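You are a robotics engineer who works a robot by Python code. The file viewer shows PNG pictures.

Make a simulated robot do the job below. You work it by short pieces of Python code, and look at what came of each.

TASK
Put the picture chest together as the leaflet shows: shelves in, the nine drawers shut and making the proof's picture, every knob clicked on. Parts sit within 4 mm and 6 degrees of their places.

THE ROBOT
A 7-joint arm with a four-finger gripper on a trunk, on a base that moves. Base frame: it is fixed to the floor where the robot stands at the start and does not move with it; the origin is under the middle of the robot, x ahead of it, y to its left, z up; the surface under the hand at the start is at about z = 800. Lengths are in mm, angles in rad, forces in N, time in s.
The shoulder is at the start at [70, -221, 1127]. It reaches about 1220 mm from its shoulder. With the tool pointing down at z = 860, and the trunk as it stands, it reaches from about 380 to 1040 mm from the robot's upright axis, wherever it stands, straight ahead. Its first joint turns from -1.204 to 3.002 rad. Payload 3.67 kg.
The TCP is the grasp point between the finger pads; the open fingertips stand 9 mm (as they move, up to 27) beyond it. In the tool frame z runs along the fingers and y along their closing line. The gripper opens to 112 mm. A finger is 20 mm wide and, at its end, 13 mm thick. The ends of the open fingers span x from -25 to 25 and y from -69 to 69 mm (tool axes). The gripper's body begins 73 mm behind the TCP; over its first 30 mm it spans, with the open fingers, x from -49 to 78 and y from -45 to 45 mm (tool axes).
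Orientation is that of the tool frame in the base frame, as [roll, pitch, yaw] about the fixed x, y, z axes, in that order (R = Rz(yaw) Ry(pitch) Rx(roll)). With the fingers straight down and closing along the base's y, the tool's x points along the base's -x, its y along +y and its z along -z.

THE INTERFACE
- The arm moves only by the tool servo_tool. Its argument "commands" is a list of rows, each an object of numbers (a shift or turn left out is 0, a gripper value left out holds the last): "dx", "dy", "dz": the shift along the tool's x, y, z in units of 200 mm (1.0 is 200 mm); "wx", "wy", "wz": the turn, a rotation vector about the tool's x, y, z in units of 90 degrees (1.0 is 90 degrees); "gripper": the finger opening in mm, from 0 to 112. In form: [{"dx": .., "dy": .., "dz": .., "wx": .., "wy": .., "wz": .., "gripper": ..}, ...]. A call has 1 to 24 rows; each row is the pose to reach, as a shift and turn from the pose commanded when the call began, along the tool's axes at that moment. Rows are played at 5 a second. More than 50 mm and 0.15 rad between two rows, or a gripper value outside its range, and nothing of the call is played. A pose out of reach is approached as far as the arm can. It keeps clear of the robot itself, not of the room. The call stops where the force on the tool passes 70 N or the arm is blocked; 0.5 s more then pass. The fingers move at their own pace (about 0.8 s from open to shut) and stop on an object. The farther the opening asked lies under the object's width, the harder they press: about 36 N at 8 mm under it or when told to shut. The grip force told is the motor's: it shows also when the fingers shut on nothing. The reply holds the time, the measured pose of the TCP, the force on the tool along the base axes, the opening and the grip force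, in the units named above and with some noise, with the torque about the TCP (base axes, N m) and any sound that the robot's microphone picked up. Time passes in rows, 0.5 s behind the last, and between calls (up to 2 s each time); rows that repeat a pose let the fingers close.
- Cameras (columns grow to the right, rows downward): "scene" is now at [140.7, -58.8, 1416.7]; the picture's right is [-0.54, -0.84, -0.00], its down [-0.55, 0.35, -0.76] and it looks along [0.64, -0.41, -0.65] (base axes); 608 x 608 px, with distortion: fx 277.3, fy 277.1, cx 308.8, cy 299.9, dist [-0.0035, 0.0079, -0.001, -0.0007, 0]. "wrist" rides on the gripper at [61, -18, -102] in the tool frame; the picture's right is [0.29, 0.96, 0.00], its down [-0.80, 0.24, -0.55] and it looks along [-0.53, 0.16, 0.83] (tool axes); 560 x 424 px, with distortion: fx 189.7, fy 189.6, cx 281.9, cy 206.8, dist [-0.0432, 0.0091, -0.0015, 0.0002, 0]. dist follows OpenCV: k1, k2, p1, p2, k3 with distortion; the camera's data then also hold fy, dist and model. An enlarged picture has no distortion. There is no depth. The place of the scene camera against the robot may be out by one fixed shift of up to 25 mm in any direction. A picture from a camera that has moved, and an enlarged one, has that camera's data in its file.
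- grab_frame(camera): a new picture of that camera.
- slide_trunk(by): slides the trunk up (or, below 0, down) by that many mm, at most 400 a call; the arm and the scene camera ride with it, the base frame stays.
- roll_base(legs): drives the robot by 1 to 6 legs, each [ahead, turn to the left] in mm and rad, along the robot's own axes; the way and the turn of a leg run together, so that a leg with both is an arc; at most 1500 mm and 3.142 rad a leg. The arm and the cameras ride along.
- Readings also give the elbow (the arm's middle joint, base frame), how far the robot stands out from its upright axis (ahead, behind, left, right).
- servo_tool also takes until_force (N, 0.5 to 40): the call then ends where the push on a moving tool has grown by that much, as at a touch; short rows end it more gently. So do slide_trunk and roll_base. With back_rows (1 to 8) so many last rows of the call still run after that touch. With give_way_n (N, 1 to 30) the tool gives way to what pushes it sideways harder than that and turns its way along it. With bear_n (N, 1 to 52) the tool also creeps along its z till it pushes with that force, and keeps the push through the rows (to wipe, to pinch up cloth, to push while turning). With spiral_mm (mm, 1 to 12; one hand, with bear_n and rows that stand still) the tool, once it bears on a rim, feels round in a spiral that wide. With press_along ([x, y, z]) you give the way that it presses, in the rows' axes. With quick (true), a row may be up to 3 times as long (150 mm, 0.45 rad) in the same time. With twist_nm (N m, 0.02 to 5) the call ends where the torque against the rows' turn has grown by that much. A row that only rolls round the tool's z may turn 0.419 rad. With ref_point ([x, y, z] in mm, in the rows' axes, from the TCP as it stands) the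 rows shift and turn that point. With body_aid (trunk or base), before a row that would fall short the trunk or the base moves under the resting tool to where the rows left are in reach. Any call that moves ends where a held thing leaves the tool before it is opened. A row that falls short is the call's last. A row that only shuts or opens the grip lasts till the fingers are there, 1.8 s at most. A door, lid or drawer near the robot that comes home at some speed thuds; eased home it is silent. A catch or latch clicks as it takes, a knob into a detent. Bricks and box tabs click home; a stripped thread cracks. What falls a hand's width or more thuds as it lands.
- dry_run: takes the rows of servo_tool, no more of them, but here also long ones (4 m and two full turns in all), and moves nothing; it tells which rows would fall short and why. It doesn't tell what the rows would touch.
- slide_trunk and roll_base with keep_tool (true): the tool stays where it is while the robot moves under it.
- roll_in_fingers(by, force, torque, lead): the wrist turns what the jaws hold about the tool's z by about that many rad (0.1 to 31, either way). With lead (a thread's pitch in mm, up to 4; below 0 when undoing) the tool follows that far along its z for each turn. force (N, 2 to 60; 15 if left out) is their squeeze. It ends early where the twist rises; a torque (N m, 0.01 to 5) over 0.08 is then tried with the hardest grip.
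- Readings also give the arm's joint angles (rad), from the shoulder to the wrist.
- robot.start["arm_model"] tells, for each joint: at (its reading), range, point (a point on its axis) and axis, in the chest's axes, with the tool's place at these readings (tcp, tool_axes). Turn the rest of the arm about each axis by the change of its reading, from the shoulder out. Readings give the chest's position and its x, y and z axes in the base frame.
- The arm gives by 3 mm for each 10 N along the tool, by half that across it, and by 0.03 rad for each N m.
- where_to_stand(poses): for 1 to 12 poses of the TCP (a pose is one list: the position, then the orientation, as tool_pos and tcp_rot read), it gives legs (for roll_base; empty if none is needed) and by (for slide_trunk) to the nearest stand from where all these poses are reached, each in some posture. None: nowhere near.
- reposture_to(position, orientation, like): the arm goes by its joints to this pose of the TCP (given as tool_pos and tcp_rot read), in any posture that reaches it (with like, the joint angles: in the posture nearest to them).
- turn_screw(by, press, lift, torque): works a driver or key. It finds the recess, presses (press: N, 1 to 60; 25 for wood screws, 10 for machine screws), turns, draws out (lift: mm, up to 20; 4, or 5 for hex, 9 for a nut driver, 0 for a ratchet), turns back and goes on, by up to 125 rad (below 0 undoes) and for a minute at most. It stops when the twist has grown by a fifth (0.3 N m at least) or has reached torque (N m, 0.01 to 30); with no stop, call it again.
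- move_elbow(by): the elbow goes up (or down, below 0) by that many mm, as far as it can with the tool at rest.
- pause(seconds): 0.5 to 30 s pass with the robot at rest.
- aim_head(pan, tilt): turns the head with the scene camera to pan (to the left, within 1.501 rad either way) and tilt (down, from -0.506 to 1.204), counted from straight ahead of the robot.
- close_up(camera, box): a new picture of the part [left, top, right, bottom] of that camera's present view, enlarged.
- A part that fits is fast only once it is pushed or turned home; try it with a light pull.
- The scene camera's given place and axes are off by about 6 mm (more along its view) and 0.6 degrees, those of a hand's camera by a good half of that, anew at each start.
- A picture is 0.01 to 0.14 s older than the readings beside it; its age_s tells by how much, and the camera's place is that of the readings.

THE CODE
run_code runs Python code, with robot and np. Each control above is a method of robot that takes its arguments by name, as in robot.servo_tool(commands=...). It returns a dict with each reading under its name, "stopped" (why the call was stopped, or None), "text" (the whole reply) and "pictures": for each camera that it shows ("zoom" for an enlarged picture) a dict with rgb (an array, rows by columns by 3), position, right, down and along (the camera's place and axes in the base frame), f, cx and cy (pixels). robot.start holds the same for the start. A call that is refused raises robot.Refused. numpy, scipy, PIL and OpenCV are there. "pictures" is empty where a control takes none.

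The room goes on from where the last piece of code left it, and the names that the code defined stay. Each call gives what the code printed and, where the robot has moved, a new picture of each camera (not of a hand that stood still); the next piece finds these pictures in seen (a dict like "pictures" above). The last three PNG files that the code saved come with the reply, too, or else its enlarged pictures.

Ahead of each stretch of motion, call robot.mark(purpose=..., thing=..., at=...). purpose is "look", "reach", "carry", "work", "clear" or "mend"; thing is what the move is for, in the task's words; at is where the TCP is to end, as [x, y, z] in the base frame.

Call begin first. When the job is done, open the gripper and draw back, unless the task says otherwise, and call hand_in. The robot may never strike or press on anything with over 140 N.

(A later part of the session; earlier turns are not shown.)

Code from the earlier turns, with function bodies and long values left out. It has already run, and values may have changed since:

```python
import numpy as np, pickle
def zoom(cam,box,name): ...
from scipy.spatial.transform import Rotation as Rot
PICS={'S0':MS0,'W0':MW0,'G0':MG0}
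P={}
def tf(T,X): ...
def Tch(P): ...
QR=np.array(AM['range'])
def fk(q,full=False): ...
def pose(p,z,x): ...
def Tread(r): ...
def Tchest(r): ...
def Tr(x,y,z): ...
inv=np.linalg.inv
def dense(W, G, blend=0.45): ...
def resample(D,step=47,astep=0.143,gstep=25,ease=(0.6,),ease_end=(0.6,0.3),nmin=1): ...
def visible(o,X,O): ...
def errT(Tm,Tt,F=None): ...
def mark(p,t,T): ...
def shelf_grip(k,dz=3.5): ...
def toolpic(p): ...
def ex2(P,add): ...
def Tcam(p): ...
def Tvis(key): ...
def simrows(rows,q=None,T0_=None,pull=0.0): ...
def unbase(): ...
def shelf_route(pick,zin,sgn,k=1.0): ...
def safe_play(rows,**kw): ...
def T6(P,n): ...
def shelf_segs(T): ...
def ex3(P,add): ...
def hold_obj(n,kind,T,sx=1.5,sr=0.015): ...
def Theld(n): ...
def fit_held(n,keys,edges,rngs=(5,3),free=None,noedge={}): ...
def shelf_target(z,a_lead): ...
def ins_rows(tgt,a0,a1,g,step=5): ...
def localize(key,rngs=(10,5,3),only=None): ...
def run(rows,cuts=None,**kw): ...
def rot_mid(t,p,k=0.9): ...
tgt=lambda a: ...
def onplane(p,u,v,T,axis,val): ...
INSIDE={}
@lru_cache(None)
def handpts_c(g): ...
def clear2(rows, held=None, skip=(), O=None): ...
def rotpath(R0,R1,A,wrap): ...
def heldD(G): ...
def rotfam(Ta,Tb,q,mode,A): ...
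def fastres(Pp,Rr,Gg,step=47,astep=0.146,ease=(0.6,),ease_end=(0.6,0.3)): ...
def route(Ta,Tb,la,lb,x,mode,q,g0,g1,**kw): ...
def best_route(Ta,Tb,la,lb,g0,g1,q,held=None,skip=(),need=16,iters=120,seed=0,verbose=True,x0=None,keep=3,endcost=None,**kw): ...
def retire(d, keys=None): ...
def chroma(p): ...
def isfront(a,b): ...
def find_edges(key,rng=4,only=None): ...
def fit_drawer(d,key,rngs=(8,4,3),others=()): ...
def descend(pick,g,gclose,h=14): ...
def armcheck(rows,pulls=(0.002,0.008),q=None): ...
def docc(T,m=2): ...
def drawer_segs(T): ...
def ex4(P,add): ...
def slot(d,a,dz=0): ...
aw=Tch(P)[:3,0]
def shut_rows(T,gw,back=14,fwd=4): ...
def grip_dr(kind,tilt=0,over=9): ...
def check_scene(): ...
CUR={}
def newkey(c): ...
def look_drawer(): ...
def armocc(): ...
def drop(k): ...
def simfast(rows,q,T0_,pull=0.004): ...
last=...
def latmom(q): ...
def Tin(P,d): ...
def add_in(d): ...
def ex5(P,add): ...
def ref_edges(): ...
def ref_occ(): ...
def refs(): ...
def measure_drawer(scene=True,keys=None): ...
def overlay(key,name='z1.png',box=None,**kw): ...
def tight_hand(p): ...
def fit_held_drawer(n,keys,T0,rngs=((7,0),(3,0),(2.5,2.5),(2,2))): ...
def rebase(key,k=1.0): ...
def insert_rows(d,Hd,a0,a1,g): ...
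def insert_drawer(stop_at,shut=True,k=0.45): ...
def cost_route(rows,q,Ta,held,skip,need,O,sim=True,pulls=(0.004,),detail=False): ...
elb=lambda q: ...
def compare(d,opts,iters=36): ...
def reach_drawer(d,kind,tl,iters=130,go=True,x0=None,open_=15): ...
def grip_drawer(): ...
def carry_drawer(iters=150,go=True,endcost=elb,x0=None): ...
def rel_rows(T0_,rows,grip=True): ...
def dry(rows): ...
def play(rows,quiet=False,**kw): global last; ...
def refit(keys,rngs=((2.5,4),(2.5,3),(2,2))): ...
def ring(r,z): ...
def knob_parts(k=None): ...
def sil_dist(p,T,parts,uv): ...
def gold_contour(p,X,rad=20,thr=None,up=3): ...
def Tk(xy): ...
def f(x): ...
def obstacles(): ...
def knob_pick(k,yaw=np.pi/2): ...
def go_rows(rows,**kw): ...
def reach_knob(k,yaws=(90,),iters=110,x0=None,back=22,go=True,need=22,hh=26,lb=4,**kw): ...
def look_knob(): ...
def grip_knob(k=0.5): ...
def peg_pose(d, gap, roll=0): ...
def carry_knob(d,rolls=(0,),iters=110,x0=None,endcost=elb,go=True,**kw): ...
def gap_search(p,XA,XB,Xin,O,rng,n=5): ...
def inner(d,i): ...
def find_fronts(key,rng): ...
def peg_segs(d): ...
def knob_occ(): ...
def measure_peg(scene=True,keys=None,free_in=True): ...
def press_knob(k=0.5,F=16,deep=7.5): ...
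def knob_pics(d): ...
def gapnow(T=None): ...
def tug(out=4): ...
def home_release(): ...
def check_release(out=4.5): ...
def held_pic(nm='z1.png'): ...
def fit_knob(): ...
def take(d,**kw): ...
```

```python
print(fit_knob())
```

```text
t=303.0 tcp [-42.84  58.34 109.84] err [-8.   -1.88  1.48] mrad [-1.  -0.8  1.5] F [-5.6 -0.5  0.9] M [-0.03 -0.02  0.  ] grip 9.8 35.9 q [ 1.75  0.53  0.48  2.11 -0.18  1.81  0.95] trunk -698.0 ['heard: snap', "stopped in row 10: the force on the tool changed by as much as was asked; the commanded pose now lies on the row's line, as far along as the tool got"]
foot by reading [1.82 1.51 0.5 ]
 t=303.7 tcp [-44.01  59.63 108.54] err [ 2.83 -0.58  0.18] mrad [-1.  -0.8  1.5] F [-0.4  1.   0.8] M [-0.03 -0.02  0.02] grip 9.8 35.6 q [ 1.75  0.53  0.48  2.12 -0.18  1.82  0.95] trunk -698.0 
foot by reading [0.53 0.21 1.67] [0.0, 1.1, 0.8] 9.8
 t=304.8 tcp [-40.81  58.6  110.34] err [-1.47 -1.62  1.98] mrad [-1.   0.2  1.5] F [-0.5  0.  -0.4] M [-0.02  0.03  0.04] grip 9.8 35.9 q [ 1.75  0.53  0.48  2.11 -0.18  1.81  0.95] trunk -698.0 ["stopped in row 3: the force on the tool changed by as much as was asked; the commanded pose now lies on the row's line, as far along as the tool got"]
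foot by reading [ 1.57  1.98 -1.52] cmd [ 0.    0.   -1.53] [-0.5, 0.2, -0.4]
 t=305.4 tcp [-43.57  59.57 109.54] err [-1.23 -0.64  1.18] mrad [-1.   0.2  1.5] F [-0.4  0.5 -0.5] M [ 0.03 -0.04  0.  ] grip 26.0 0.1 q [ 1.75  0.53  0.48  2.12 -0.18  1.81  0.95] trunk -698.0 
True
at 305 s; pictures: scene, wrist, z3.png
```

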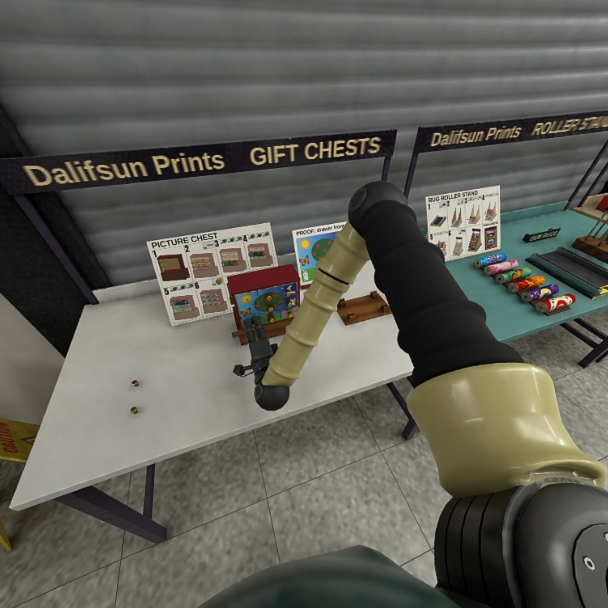

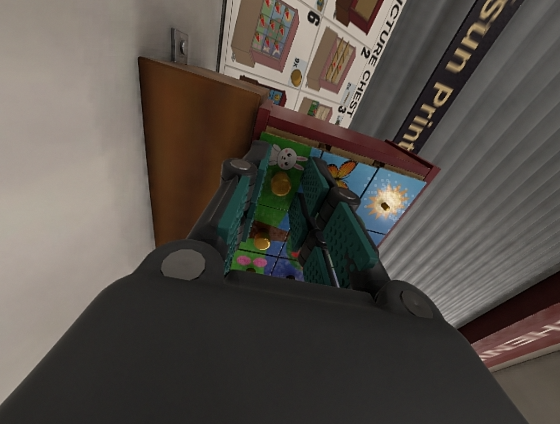

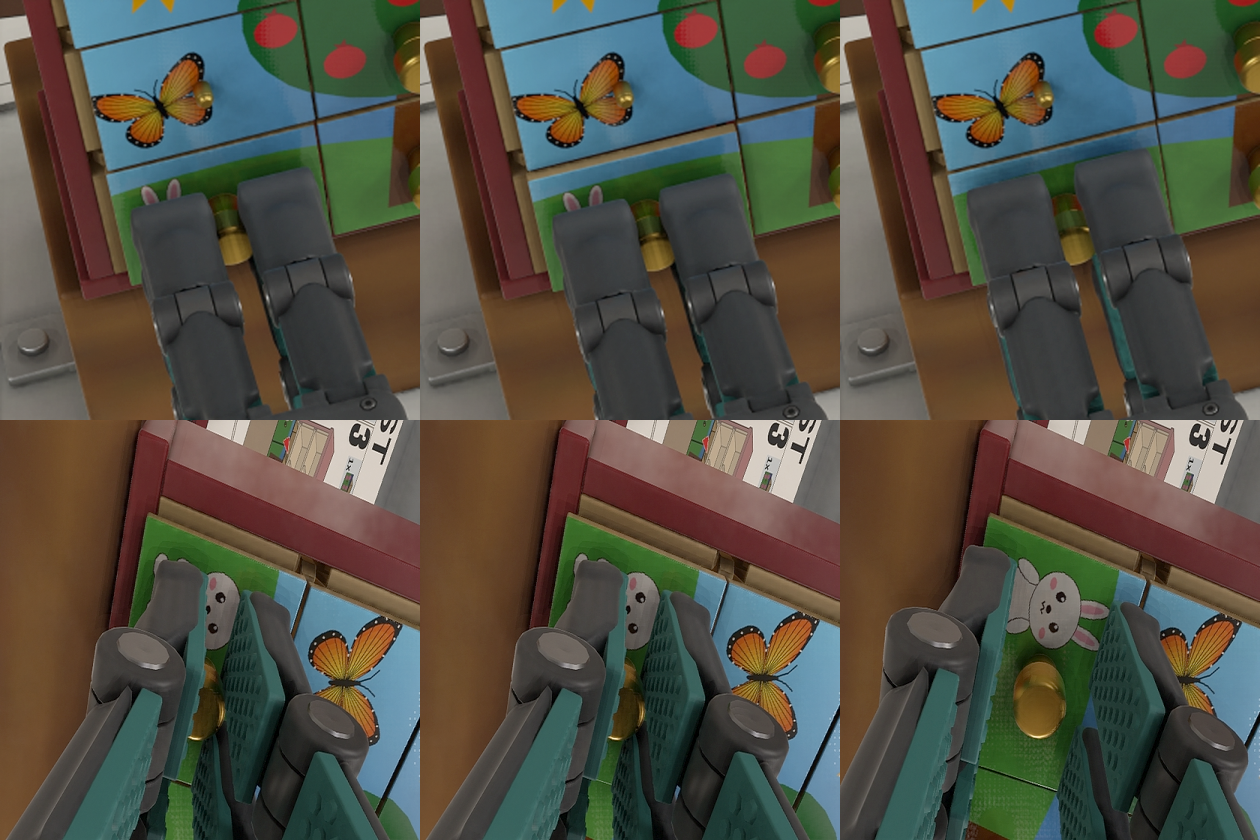

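```python
s=check_scene()
if reach_knob('k1',yaws=(90,),iters=110,x0=[-20,0,10,0,0,20,0,0,25,25]): print(look_knob())
```

```text
scene check {'k0': 'ok', 'k1': 'ok'}
   cost 20.4 c A -0.01 n 13 path 400 rot 1.57 cl (32.2, 'peg_rabbit') q [1.63 0.2  1.16 1.58 1.63 1.17 0.01] marg [1.17 0.6  1.41 0.3  1.23 0.16 2.06] dq 0.19 trav (5.5, -317)
yaw 90 [12.9, 22.2, 32.2, 49.5, 59.4, 56.2, 54.1, 52.2, 50.4, 34.9, 26.8, 21.9, 16.2] (26.8, 'k1')
  sim 0.002 err 0.8 margin [1.17 0.6  1.4  0.3  1.23 0.16 2.06] end [1.63 0.2  1.16 1.58 1.63 1.17 0.01] arm clear (60, 'table')
  sim 0.008 err 0.8 margin [1.17 0.6  1.41 0.3  1.23 0.16 2.06] end [1.63 0.2  1.16 1.58 1.63 1.17 0.01] arm clear (60, 'table')
 t=308.4 tcp [-136.8   418.79   60.24] err [-2.71 -0.47  1.12] mrad [-3.   5.6 -0.5] F [ 0.6  0.8 -0.5] M [-0.02 -0.03  0.02] grip 29.8 0.2 q [1.62 0.2  1.16 1.58 1.63 1.18 0.02] trunk -698.0 
lean [0.0004, -0.0002, 1.0]
knob in tool [ 0.45  3.33 59.17] expected [-0.25  0.8  59.32] rms px 0.41
True
at 308 s; pictures: scene, wrist, z1.png
```

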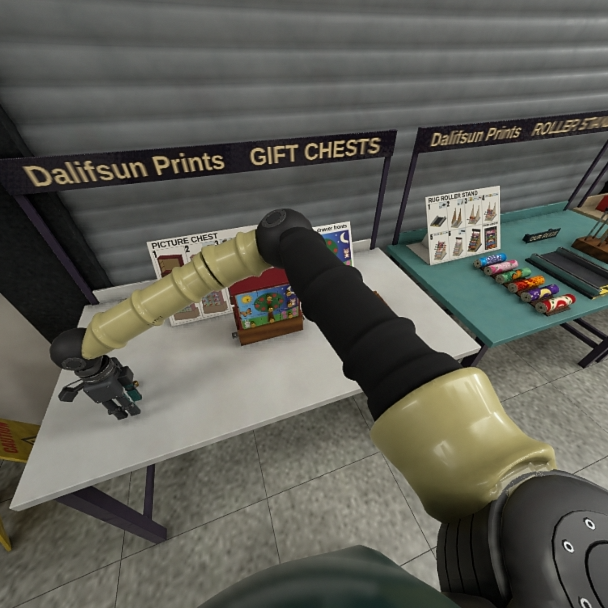

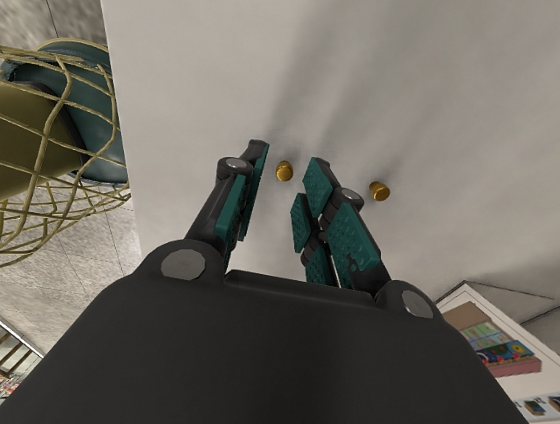

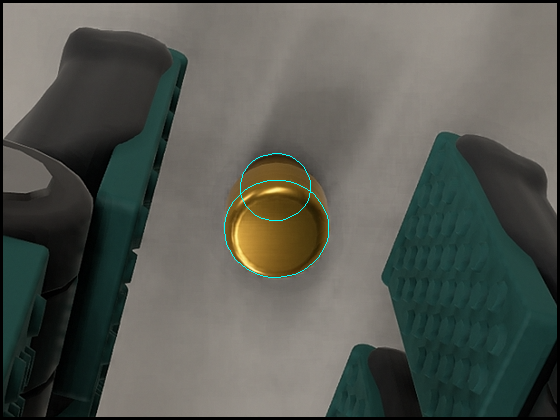

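```python
print(take('butterfly',iters=110,x0=[-20,0,20,-30,0,10,0,0,30,25]))
```

```text
t=309.8 tcp [-133.73  418.77   34.44] err [-1.71 -0.6   1.45] mrad [-8.  -3.6  1.5] F [ 0.4  0.6 -0.8] M [-0.02  0.03  0.01] grip 10.4 35.7 q [1.6  0.19 1.14 1.56 1.6  1.15 0.02] trunk -698.0 
   cost 20.6 j A 0.00 n 13 path 404 rot 1.59 cl (38.2, 'peg_butterfly') q [ 1.82  0.57  0.5   2.21 -0.17  1.83  0.9 ] marg [1.09 0.6  1.43 0.24 1.28 0.17 2.1 ] dq 0.18 trav (5.5, -327)
roll 0 [18.3, 30.3, 42.7, 55.9, 60, 60, 60, 60, 49.9, 35.9, 21.3, 15.9, 9.6] (21.3, 'peg_butterfly')
  sim 0.002 err 0.7 margin [1.09 0.6  1.43 0.24 1.28 0.17 2.1 ] end [ 1.81  0.57  0.5   2.21 -0.17  1.83  0.9 ] arm clear (103, 'table')
  sim 0.008 err 0.7 margin [1.09 0.6  1.43 0.24 1.28 0.17 2.1 ] end [ 1.82  0.56  0.49  2.21 -0.17  1.83  0.9 ] arm clear (103, 'table')
 t=312.8 tcp [-62.6   58.45 158.74] err [-1.54 -0.88  3.36] mrad [ 0.   0.2 -1.5] F [-0.1  0.2  0.1] M [ 0.03  0.01 -0.01] grip 10.1 35.6 q [ 1.82  0.57  0.5   2.22 -0.17  1.84  0.89] trunk -698.0 
cam in tool [  60.87  -20.12 -101.63] [-53.2   15.92  83.16] [28.72 95.79  0.04] fk [  60.4   -17.12 -100.87]
W60 n 58 med 0.21 p90 0.74
S61 n 166 med 0.25 p90 0.67
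foot in drawer frame (right, up, out) [ 0.27  0.82 21.61] vis-cmd (array([-2.59, -0.33,  0.83]), array([-1.1 ,  0.18, -3.37]))
placed {'rabbit': [-9.2, 60.2, -0.0], 'trunk': [-9.3, 0.6, -0.0], 'roses': [-9.3, -60.2, -0.0], 'cat': [-9.2, -60.0, -0.1], 'butterfly': [-8.9, 59.3, -0.0], 'centre': [-8.5, -0.3, -0.0], 'topmid': [-9.4, 0.9, 0.4], 'sun': [-9.2, 60.6, 0.4], 'moon': [-9.2, -59.3, 0.3]}
True
at 313 s; pictures: scene, wrist, z3.png, z1.png, z2.png
```

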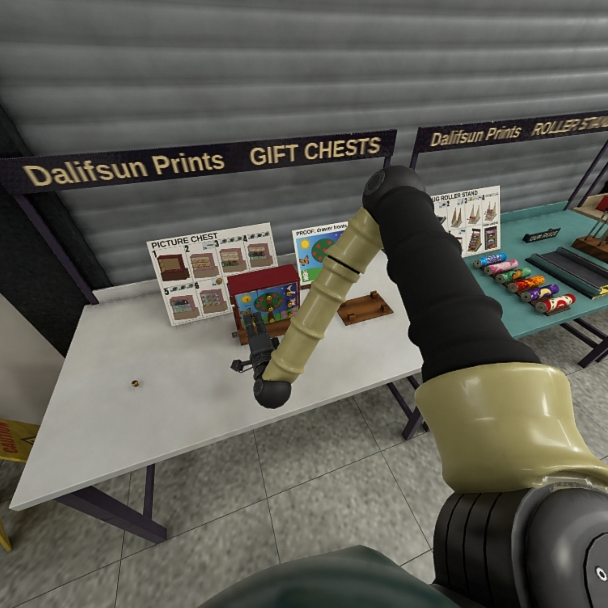

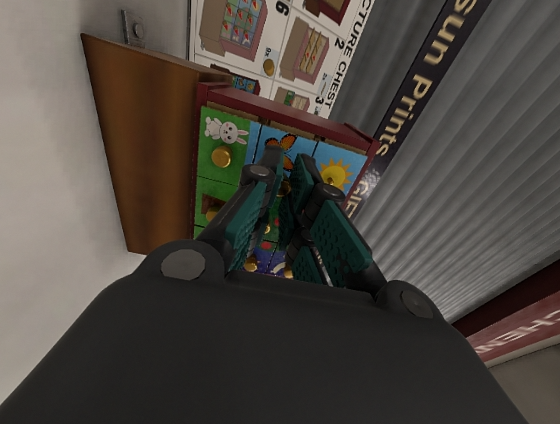

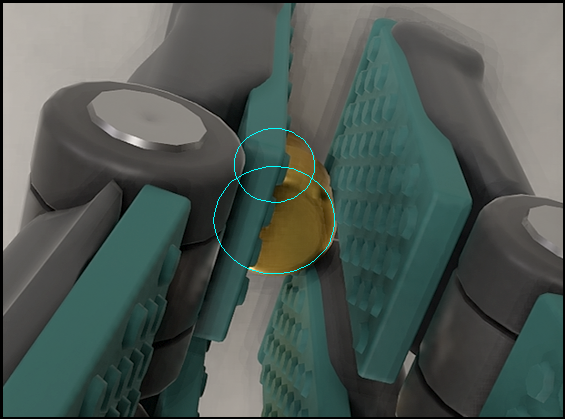

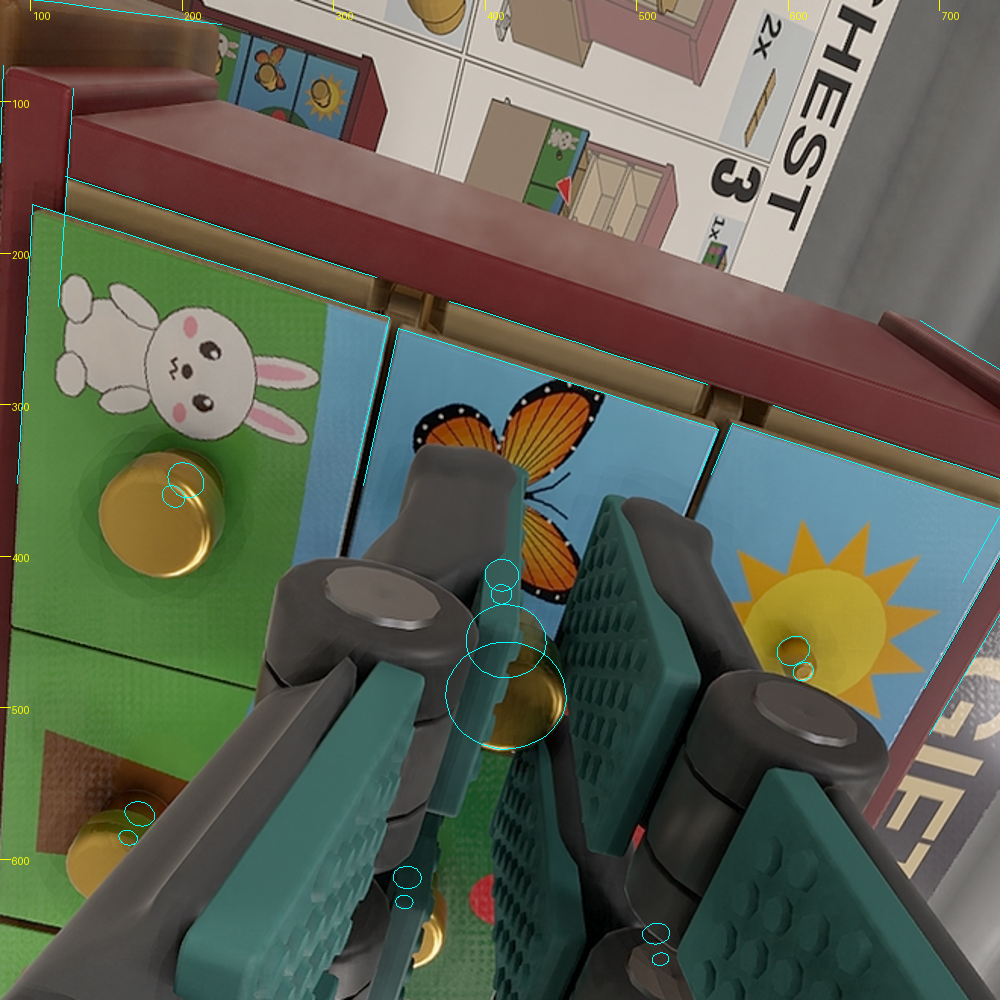

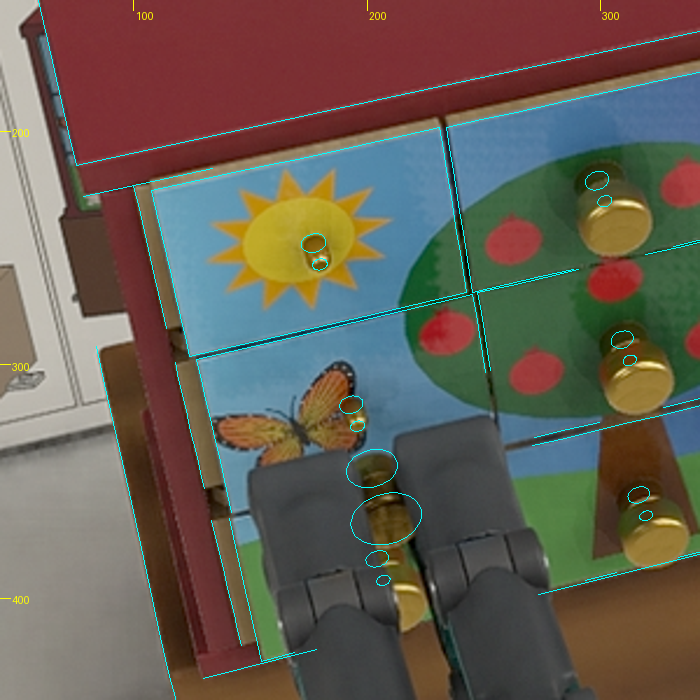

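```python
def fit_knob(**kw):
    r=press_knob(**kw);f=gapnow(Tread(r))
    if 'snap' in r['text'] and abs(f[2])<2.6: return check_release()
    print('NO SNAP or not flush');knob_pics(CUR['d']);return False
print(fit_knob(k=0.6,deep=9.5))
```

```text
t=315.8 tcp [-41.19  59.1  155.54] err [-8.66 -0.22  0.16] mrad [-2.  -1.8  2.5] F [-2.8 -2.2  1.6] M [-0.01 -0.07 -0.05] grip 10.1 36.0 q [ 1.83  0.57  0.5   2.17 -0.17  1.78  0.9 ] trunk -698.0 ['heard: snap', "stopped in row 11: the force on the tool changed by as much as was asked; the commanded pose now lies on the row's line, as far along as the tool got"]
foot by reading [ 0.15  0.21 -0.84]
 t=316.4 tcp [-45.37  59.28 156.84] err [ 1.17 -0.05  1.46] mrad [-2.  -1.8  2.5] F [ 1.2 -0.3  0.2] M [-0.03 -0.01 -0.11] grip 10.1 36.0 q [ 1.82  0.57  0.5   2.18 -0.17  1.79  0.89] trunk -698.0 
foot by reading [-0.06  1.51  3.33] [1.0, -0.7, 0.2] 10.1
 t=317.6 tcp [-41.76  58.91 155.74] err [-2.73 -0.42  0.36] mrad [-2.  -1.8  0.5] F [-1.  -0.7  1.4] M [-0.05 -0.04 -0.02] grip 10.1 35.8 q [ 1.82  0.57  0.51  2.17 -0.17  1.79  0.9 ] trunk -698.0 ["stopped in row 3: the force on the tool changed by as much as was asked; the commanded pose now lies on the row's line, as far along as the tool got"]
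foot by reading [ 0.4   0.41 -0.27] cmd [ 0.    0.   -0.27] [-1.2, -0.3, 1.4]
 t=318.2 tcp [-42.05  59.13 155.24] err [-0.01 -0.19 -0.14] mrad [-2.  -1.8  0.5] F [0.2 0.5 0.3] M [0.03 0.01 0.01] grip 26.2 0.1 q [ 1.82  0.57  0.51  2.17 -0.17  1.79  0.9 ] trunk -698.0 
True
at 318 s; pictures: scene, wrist, z3.png
```

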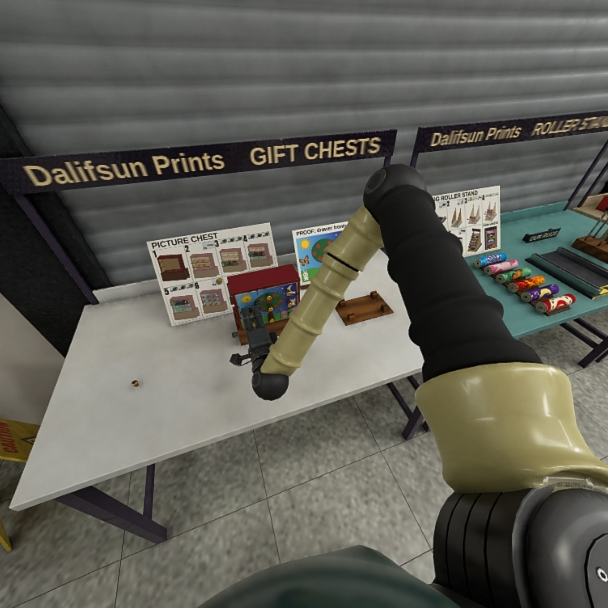

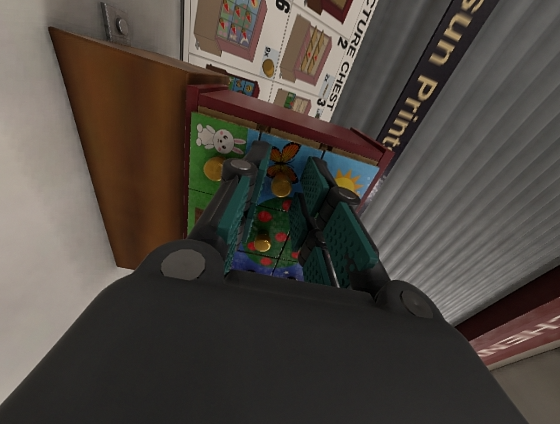

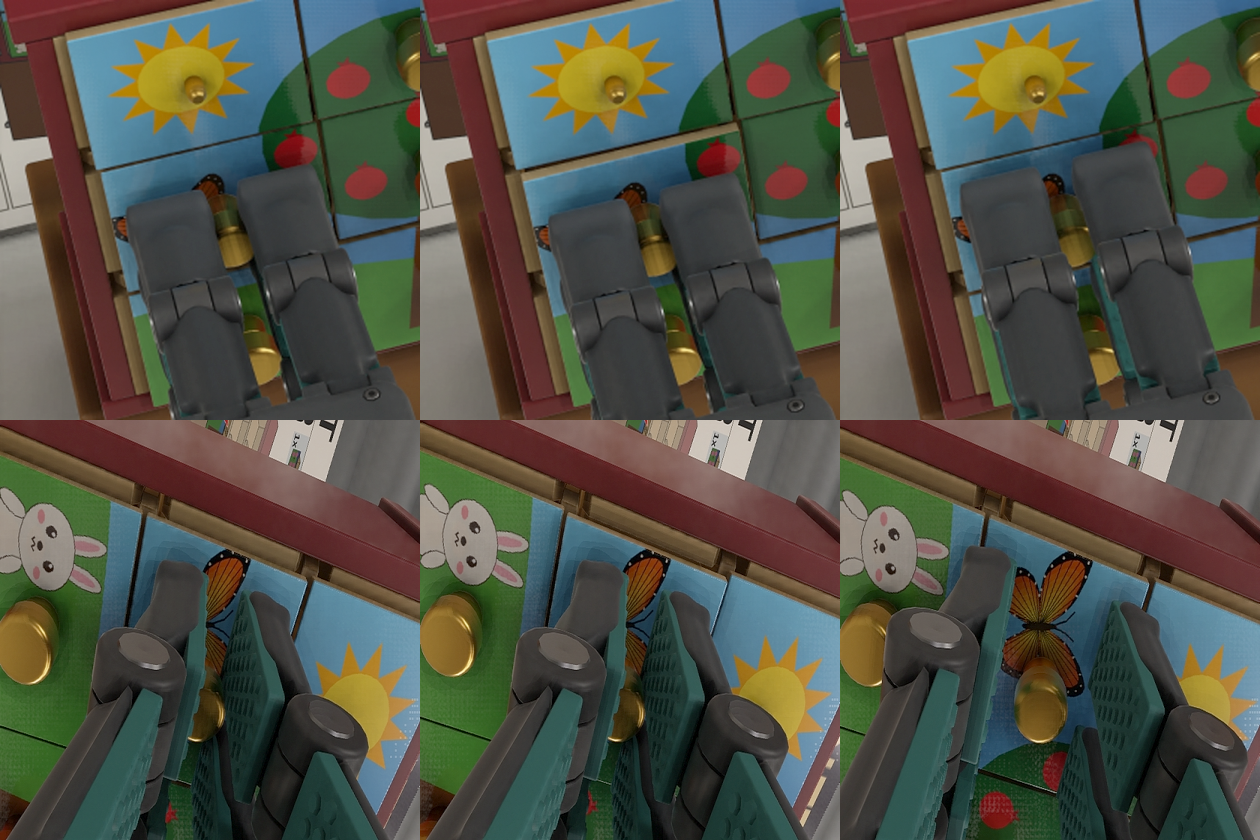

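```python
s=check_scene()
if reach_knob('k0',yaws=(90,),iters=110,x0=[-30,0,10,-10,0,20,0,0,25,25],ease_end=(0.7,0.45,0.2)): print(look_knob())
```

```text
scene check {'k0': 'ok'}
   cost 21.3 c A -0.05 n 14 path 409 rot 1.57 cl (28.8, 'k0') q [ 1.55  0.18  1.25  1.35  1.63  1.25 -0.19] marg [1.15 0.59 1.31 0.29 1.24 0.18 2.12] dq 0.17 trav (5.9, -290)
yaw 90 [14.2, 22.1, 36.6, 60, 60, 60, 56.9, 52.4, 49.1, 36.0, 28.8, 24.4, 21.0, 16.2] (24.4, 'k0')
  sim 0.002 err 0.7 margin [1.15 0.59 1.31 0.29 1.24 0.18 2.12] end [ 1.55  0.19  1.26  1.35  1.62  1.25 -0.19] arm clear (106, 'table')
  sim 0.008 err 0.7 margin [1.16 0.58 1.32 0.29 1.23 0.18 2.12] end [ 1.56  0.18  1.24  1.35  1.63  1.25 -0.19] arm clear (106, 'table')
 t=321.5 tcp [-45.87 426.04  60.54] err [-1.45  0.66  1.42] mrad [-3.  -2.6 -1.5] F [-0.1 -0.  -0.1] M [0.01 0.01 0.01] grip 30.1 0.1 q [ 1.55  0.18  1.26  1.35  1.62  1.26 -0.18] trunk -698.0 
lean [0.0002, -0.0002, 1.0]
knob in tool [-0.58  1.72 59.67] expected [-0.25  0.8  59.32] rms px 0.7
True
at 321 s; pictures: scene, wrist, z1.png
```

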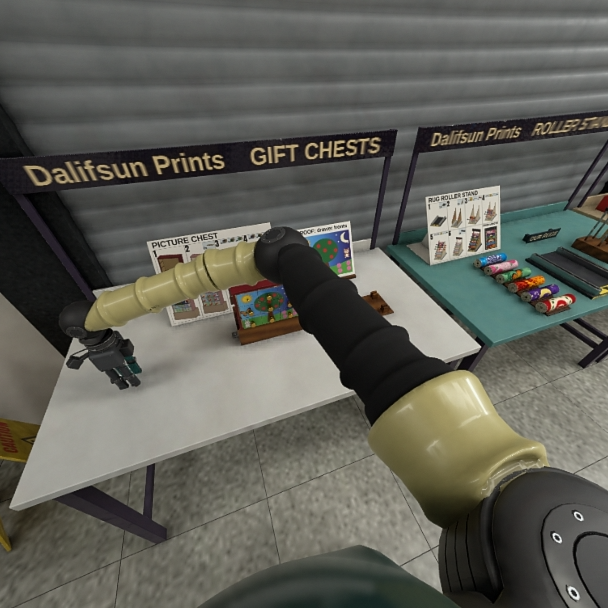

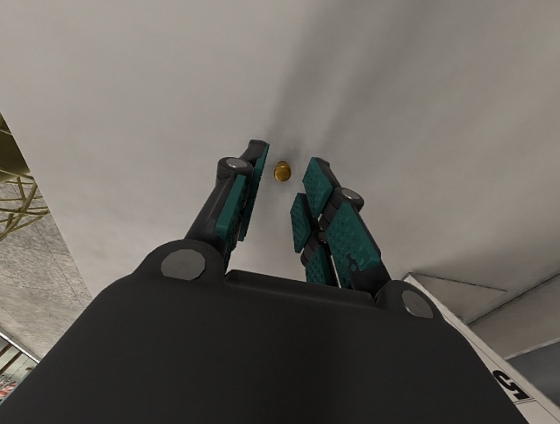

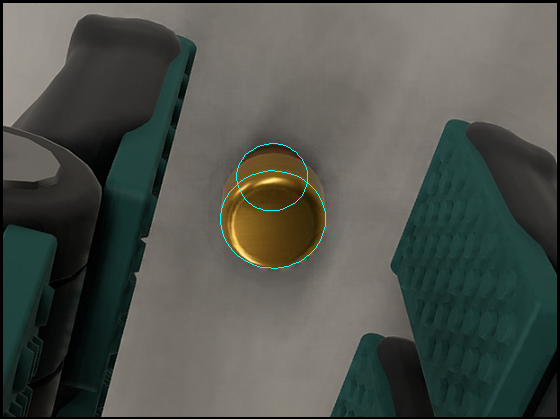

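```python
print(take('sun',iters=110,x0=[-30,0,20,-40,0,10,0,0,30,25],ease_end=(0.7,0.45,0.2)))
```

```text
t=323.2 tcp [-44.54 425.22  34.64] err [-1.38  0.26  1.9 ] mrad [-3.  -0.6  0.5] F [-0.1 -0.3  0.6] M [-0.    0.03  0.  ] grip 10.1 35.7 q [ 1.52  0.17  1.24  1.32  1.61  1.23 -0.19] trunk -698.0 
   cost 21.4 j A 0.13 n 14 path 412 rot 1.62 cl (21.6, 'peg_butterfly') q [ 1.77  0.75  0.71  2.27 -0.26  1.77  0.65] marg [1.18 0.61 1.33 0.22 1.27 0.24 2.35] dq 0.19 trav (5.7, -359)
roll 0 [19.8, 33.1, 47.0, 60, 60, 60, 60, 60, 37.9, 24.5, 19.1, 15.6, 14.6, 9.9] (15.6, 'peg_sun')
  sim 0.002 err 0.7 margin [1.18 0.61 1.33 0.22 1.27 0.24 2.35] end [ 1.76  0.75  0.71  2.27 -0.26  1.77  0.65] arm clear (125, 'chest')
  sim 0.008 err 0.7 margin [1.17 0.61 1.33 0.22 1.27 0.24 2.34] end [ 1.77  0.75  0.7   2.27 -0.26  1.77  0.66] arm clear (125, 'chest')
 t=326.5 tcp [-62.1   59.46 202.64] err [-0.76 -1.11  0.26] mrad [-0.  -1.8 -0.5] F [-0.6 -0.1 -1.4] M [ 0.05  0.01 -0.01] grip 10.1 35.8 q [ 1.75  0.76  0.72  2.27 -0.27  1.77  0.64] trunk -698.0 
cam in tool [  63.25  -17.82 -103.  ] [-52.98  16.28  83.24] [29.08 95.68 -0.21] fk [  62.14  -18.98 -103.12]
W63 n 68 med 0.22 p90 0.83
S64 n 152 med 0.22 p90 0.67
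foot in drawer frame (right, up, out) [ 0.64  0.04 20.96] vis-cmd (array([-1.94, -0.58, -0.04]), array([-1.03, -2.53, -1.69]))
placed {'rabbit': [-9.2, 60.2, -0.0], 'trunk': [-9.3, 0.6, 0.0], 'roses': [-9.3, -60.2, -0.0], 'cat': [-9.2, -60.1, -0.1], 'butterfly': [-8.9, 59.4, -0.0], 'centre': [-8.5, -0.3, -0.0], 'topmid': [-9.4, 0.9, 0.4], 'sun': [-9.2, 60.6, 0.4], 'moon': [-9.2, -59.3, 0.3]}
True
at 326 s; pictures: scene, wrist, z3.png, z1.png, z2.png
```

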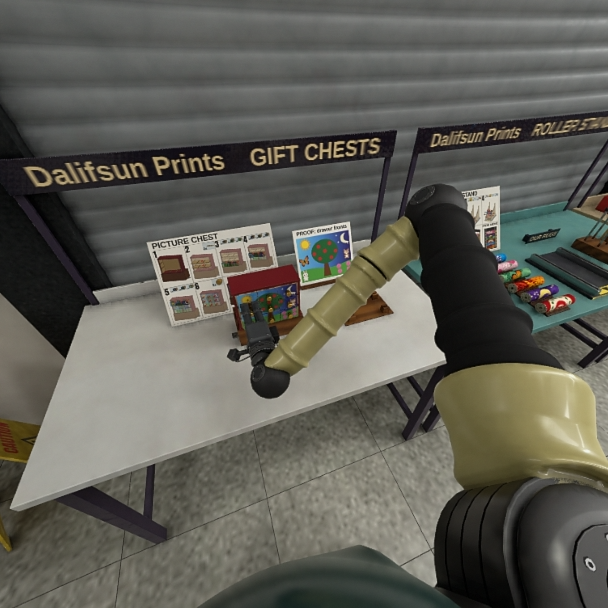

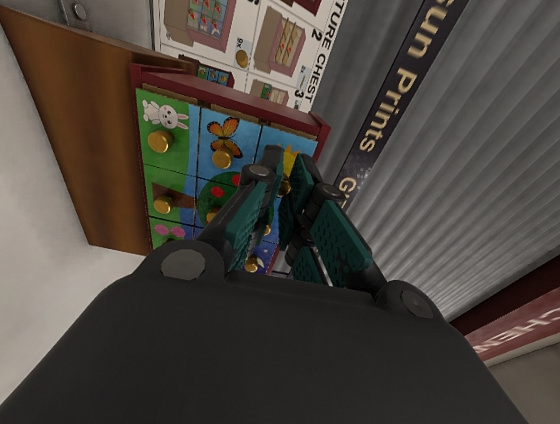

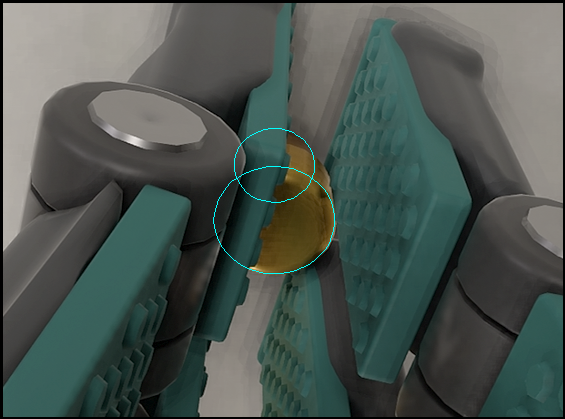

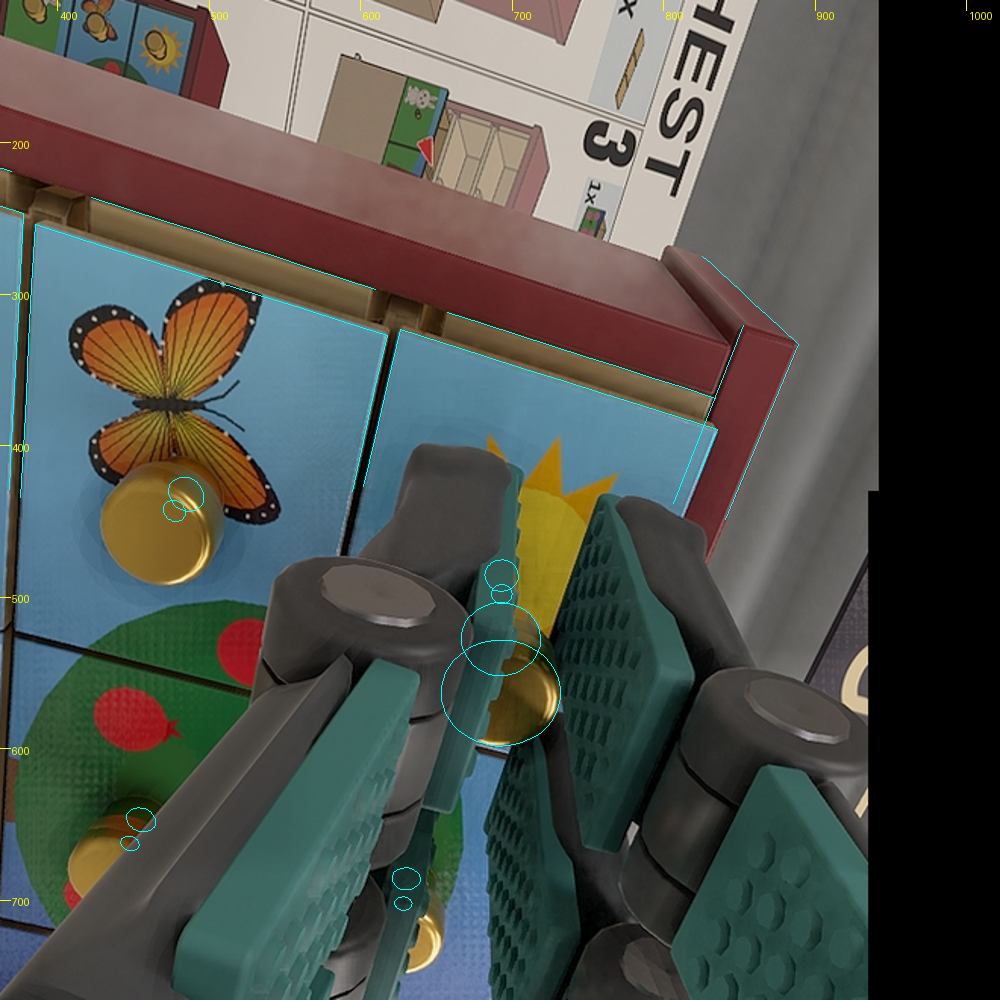

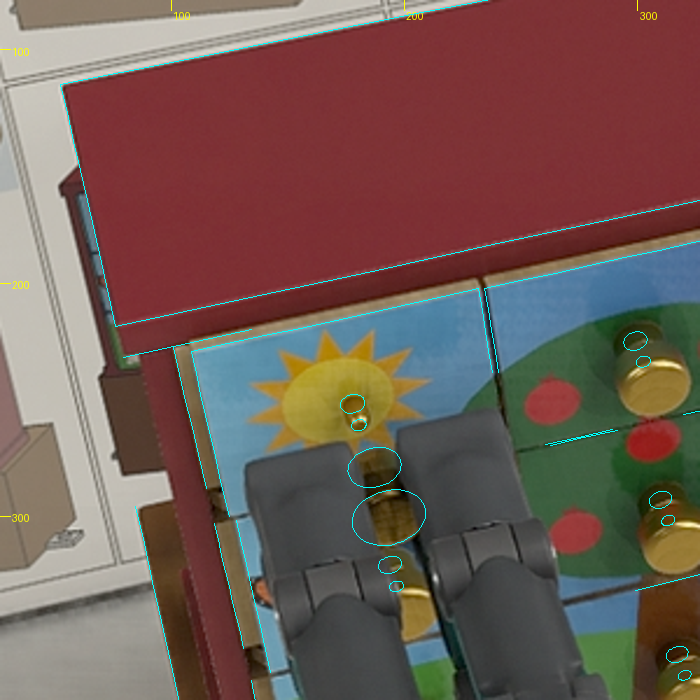

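```python
print(fit_knob(k=0.55,deep=9.5))
```

```text
t=329.3 tcp [-42.46  61.   203.54] err [-9.64  0.42  1.15] mrad [-1.  -1.8 -0.5] F [-2.8 -2.5  1.1] M [ 0.02 -0.02 -0.07] grip 10.1 35.9 q [ 1.76  0.76  0.72  2.23 -0.26  1.73  0.65] trunk -700.0 ['heard: snap', "stopped in row 11: the force on the tool changed by as much as was asked; the commanded pose now lies on the row's line, as far along as the tool got"]
foot by reading [-0.4   1.21  0.14]
 t=330.1 tcp [-44.8   60.11 202.74] err [ 2.02 -0.48  0.35] mrad [ 1.  -4.8 -0.5] F [ 0.6 -0.9  0.9] M [-0.03 -0.08 -0.09] grip 10.1 35.3 q [ 1.76  0.76  0.72  2.23 -0.26  1.74  0.65] trunk -700.0 
foot by reading [0.49 0.51 2.48] [0.3, -1.1, 0.9] 10.1
 t=331.3 tcp [-40.6   60.15 202.84] err [-1.28 -0.43  0.45] mrad [ 1.  -4.8 -0.5] F [-1.2 -3.  -0.7] M [ 0.04  0.03 -0.1 ] grip 10.1 36.1 q [ 1.76  0.75  0.72  2.23 -0.26  1.73  0.65] trunk -700.0 ["stopped in row 3: the force on the tool changed by as much as was asked; the commanded pose now lies on the row's line, as far along as the tool got"]
foot by reading [ 0.45  0.61 -1.72] cmd [ 0.    0.   -1.72] [-2.1, -2.5, -0.7]
NOT HOME?
False
at 331 s; pictures: scene, wrist, z3.png
```

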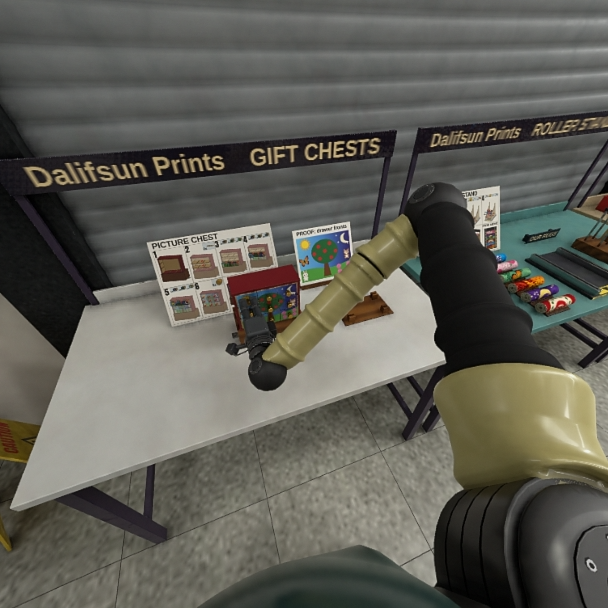

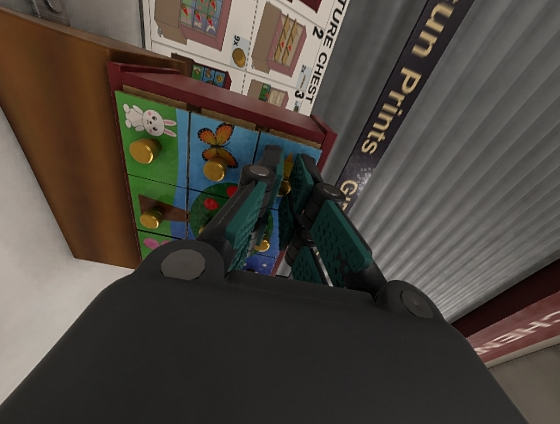

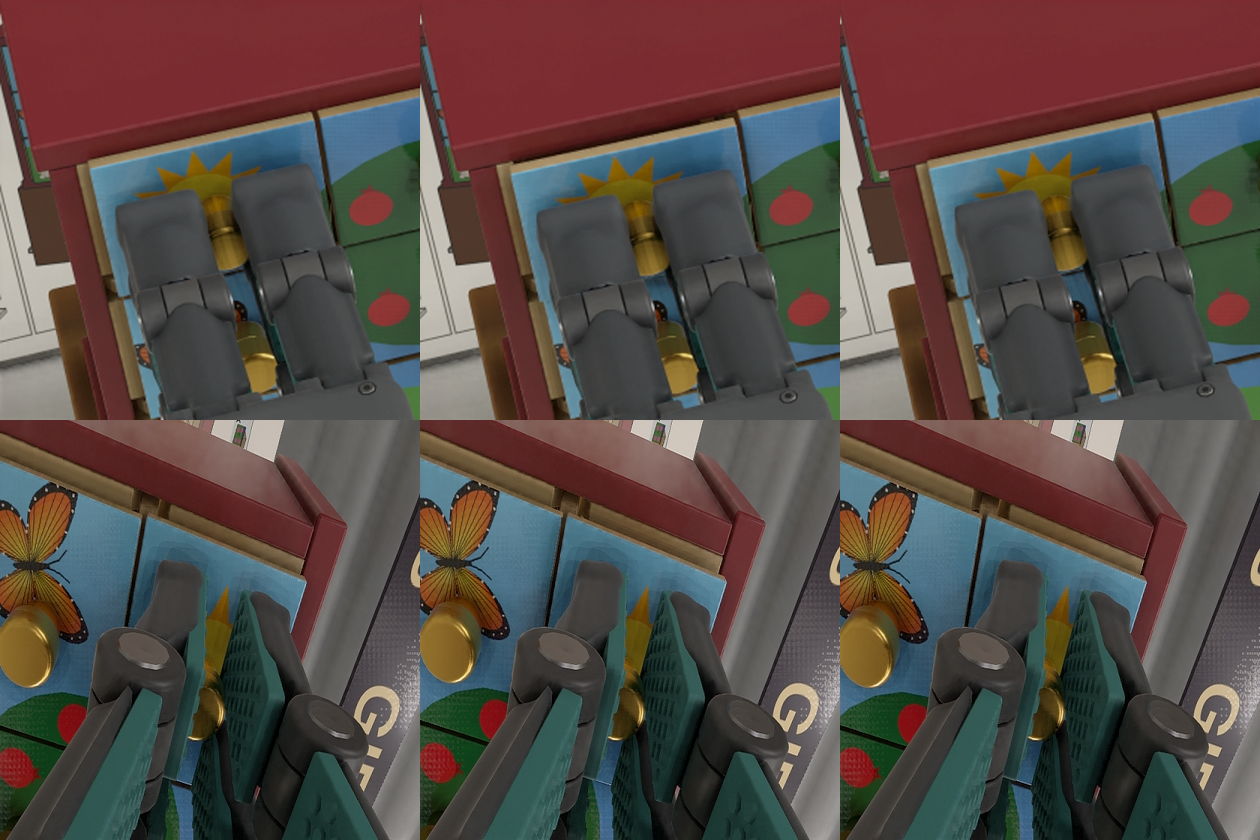

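```python
Tc=Tch(P);Rc=Tc[:3,:3];T0=peg_pose('sun',0,0);o=PICS['S10']['position'];INSIDE['sun']=2
X=tf(Tc,[[-12,b,z] for b in np.linspace(-92,92,9) for z in np.linspace(84,226,7)])
def retreat(da,db,dz,pit):
    T1=Tr(*(-aw*24))@T0;Tb=Tr(*(T0[:3,3]+Rc@[-da,db,dz]))@np.block([[Rot.from_rotvec(Rc[:,1]*pit).as_matrix()@T0[:3,:3],np.zeros((3,1))],[np.array([[0,0,0,1.]])]])
    return resample(dense([T0,T1,Tb],[26,28,80],0.45)),Tb
out=[]
for da in (80,110):
  for db in (0,40,80):
    for dz in (0,-40,-70):
      for pit in (0.2,0.4,0.6):
        rows,Tb=retreat(da,db,dz,pit);Q,e=simfast(rows,last['joint angles'],T0,0.004);q=Q[-1];ps=tf(Tchest(last),fk(q,True)[1]);O=[]
        for a,b,r in ((ps[1],ps[3],62),(ps[3],ps[5],48)): O.append((pose(a,b-a,[0.3,0.9,0.2]),np.array((-r,-r,-40.)),np.array((r,r,np.linalg.norm(b-a)+50))))
        O+=[(Tb,np.array((-49,-45,-260.)),np.array((92,45,-70.))),(Tb,np.array((-25,-55,-70.)),np.array((25,55,20.)))]
        out.append((-int(visible(o,X,O).sum()),round(np.linalg.norm([da,db,dz])+100*pit),da,db,dz,pit,np.minimum(Q-QR[:,0],QR[:,1]-Q).min().round(2).item(),round(e,1)))
for x in sorted(out)[:14]: print(x)
```

```text
(-63, 140, 80, 80, -40, 0.2, nan, np.float64(1524.4))
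(-63, 150, 110, 0, -70, 0.2, nan, np.float64(788.9))
(-63, 153, 80, 80, -70, 0.2, nan, np.float64(1171.8))
(-63, 156, 110, 40, -70, 0.2, nan, np.float64(1575.3))
(-63, 156, 110, 80, 0, 0.2, nan, np.float64(650.7))
(-63, 160, 80, 80, -40, 0.4, nan, np.float64(2122.8))
(-63, 162, 110, 80, -40, 0.2, nan, np.float64(1514.5))
(-63, 170, 110, 0, -70, 0.4, nan, np.float64(723.7))
(-63, 173, 80, 80, -70, 0.4, nan, np.float64(1079.5))
(-63, 173, 110, 80, -70, 0.2, nan, np.float64(1413.1))
(-63, 176, 110, 40, -70, 0.4, nan, np.float64(800.7))
(-63, 176, 110, 80, 0, 0.4, nan, np.float64(1228.5))
(-63, 182, 110, 80, -40, 0.4, nan, np.float64(902.8))
(-63, 190, 110, 0, -70, 0.6, nan, np.float64(1461.3))
at 331 s; pictures: none, as the robot has not moved
```

```python
rows,Tb=retreat(80,80,-40,0.2);print(Tb);print([tf(inv(Tc),T[:3,3]).round(0) for T,g in rows]);print(simfast(rows,last['joint angles'],T0,0.004));print(last['joint angles'],QR.shape)
```

```text
[[   0.32    0.19    0.93  746.47]
 [   0.95   -0.06   -0.31 -209.12]
 [   0.      0.98   -0.2   961.65]
 [   0.      0.      0.      1.  ]]
[array([-63.,  64., 201.]), array([-86.,  89., 188.]), array([-105.,  116.,  175.]), array([-117.,  132.,  166.]), array([-122.,  141.,  162.])]
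(array([[-1.17e+08,  3.73e+05, -4.83e+07, -2.16e+06,  1.54e+08, -5.49e+06,  1.38e+07],
       [      nan,       nan,       nan,       nan,       nan,       nan,       nan],
       [      nan,       nan,       nan,       nan,       nan,       nan,       nan],
       [      nan,       nan,       nan,       nan,       nan,       nan,       nan],
       [      nan,       nan,       nan,       nan,       nan,       nan,       nan]]), np.float64(1524.4436816986877))
[1.761, 0.754, 0.721, 2.229, -0.255, 1.73, 0.651] (7, 2)
at 331 s; pictures: none, as the robot has not moved
```

```python
am=robot.start['arm_model'];T0=np.eye(4);T0[:3,:3]=Rot.from_matrix(np.array(am['tool_axes']).T).as_matrix();T0[:3,3]=am['tcp']
print(errT(Tchest(last)@fk(last['joint angles']),Tread(last),Tc))
Tsun=peg_pose('sun',0,0)
def retreat(da,db,dz,pit):
    Tmid=Tr(*(-aw*36))@Tsun;Tend=np.eye(4);Tend[:3,:3]=Rot.from_rotvec(Rc[:,1]*pit).as_matrix()@Tsun[:3,:3];Tend[:3,3]=Tsun[:3,3]+Rc@[-da,db,dz]
    return resample(dense([Tsun,Tmid,Tend],[26,26,80],0.4),ease=(0.35,0.6)),Tend
cands=[]
for da in (90,120):
  for db in (0,40,80):
    for dz in (0,-40,-70):
      for pit in (0.2,0.4,0.6):
        rows,Tend=retreat(da,db,dz,pit);Qs,es=simfast(rows,last['joint angles'],Tsun,0.004);ps=tf(Tchest(last),fk(Qs[-1],True)[1]);Oc=[]
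        for a_,b_,r_ in ((ps[1],ps[3],62),(ps[3],ps[5],48)): Oc.append((pose(a_,b_-a_,[0.3,0.9,0.2]),np.array((-r_,-r_,-40.)),np.array((r_,r_,np.linalg.norm(b_-a_)+50))))
        Oc+=[(Tend,np.array((-49,-45,-260.)),np.array((92,45,-70.))),(Tend,np.array((-25,-55,-70.)),np.array((25,55,20.)))]
        cands.append((-int(visible(o,X,Oc).sum()),round(np.linalg.norm([da,db,dz])+100*pit),da,db,dz,pit,np.minimum(Qs-QR[:,0],QR[:,1]-Qs).min().round(2).item(),round(es,1)))
for x in sorted(cands)[:14]: print(x)
```

```text
(array([-1.12,  0.57,  0.62]), array([-2.45,  0.82, -1.88]))
(-63, 159, 120, 0, -70, 0.2, 0.11, np.float64(0.1))
(-63, 165, 120, 40, -70, 0.2, 0.1, np.float64(0.2))
(-63, 179, 120, 0, -70, 0.4, 0.08, np.float64(0.2))
(-62, 153, 120, 40, -40, 0.2, 0.1, np.float64(0.2))
(-62, 185, 120, 40, -70, 0.4, 0.11, np.float64(0.3))
(-62, 199, 120, 0, -70, 0.6, 0.07, np.float64(0.3))
(-61, 134, 90, 0, -70, 0.2, 0.16, np.float64(0.2))
(-61, 141, 90, 40, -70, 0.2, 0.17, np.float64(0.2))
(-61, 154, 90, 0, -70, 0.4, 0.13, np.float64(0.2))
(-60, 146, 120, 0, -40, 0.2, 0.07, np.float64(0.1))
(-60, 166, 120, 0, -40, 0.4, 0.04, np.float64(0.2))
(-60, 180, 120, 80, -70, 0.2, 0.07, np.float64(0.2))
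(-59, 173, 120, 40, -40, 0.4, 0.08, np.float64(0.3))
(-57, 118, 90, 0, -40, 0.2, 0.12, np.float64(0.1))
at 331 s; pictures: none, as the robot has not moved
```

```python
rows,Tend=retreat(110,30,-65,0.2);Topen=peg_pose('sun',-0.8,0);rows=[(Topen,26)]+rows
cl=clear2(rows);print(cl);ok=armcheck(rows)
if ok and min(cl[2:])[0]>8:
    mark('clear','knob',Topen);r=safe_play(rows[:1]);mark('clear','picture chest',Tend);r=safe_play(rows[1:]);unbase()
    zoom('scene',[222,262,312,352],'z1.png');zoom('scene',[286,214,364,292],'z2.png')
```

```text
[(5.1, 'peg_sun'), (5.3, 'peg_sun'), (22.5, 'peg_sun'), (48.7, 'peg_sun'), (60, ''), (60, ''), (60, '')]
  sim 0.002 err 0.1 margin [1.21 1.08 1.79 0.15 2.6  0.13 2.35] end [ 1.61  0.68  0.77  2.37 -0.15  1.88  0.65] arm clear (147, 'table')
  sim 0.008 err 0.1 margin [1.21 1.1  1.77 0.15 2.59 0.13 2.35] end [ 1.59  0.69  0.79  2.37 -0.16  1.87  0.63] arm clear (147, 'table')
 t=331.9 tcp [-42.81  61.41 203.94] err [-1.29  0.83  1.55] mrad [-0.  -1.8 -1.5] F [ 0.9  0.7 -0.4] M [ 0.01 -0.02  0.04] grip 25.8 0.1 q [ 1.76  0.75  0.72  2.23 -0.25  1.73  0.65] trunk -700.0 
 t=333.6 tcp [-152.94   90.53  138.44] err [-0.61 -0.05  1.05] mrad [2.  2.2 0.5] F [ 0.9  0.1 -0.9] M [ 0.03 -0.01 -0.02] grip 79.9 0.1 q [ 1.62  0.68  0.76  2.37 -0.14  1.87  0.67] trunk -700.0
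at 334 s; pictures: scene, wrist, z1.png, z2.png
```

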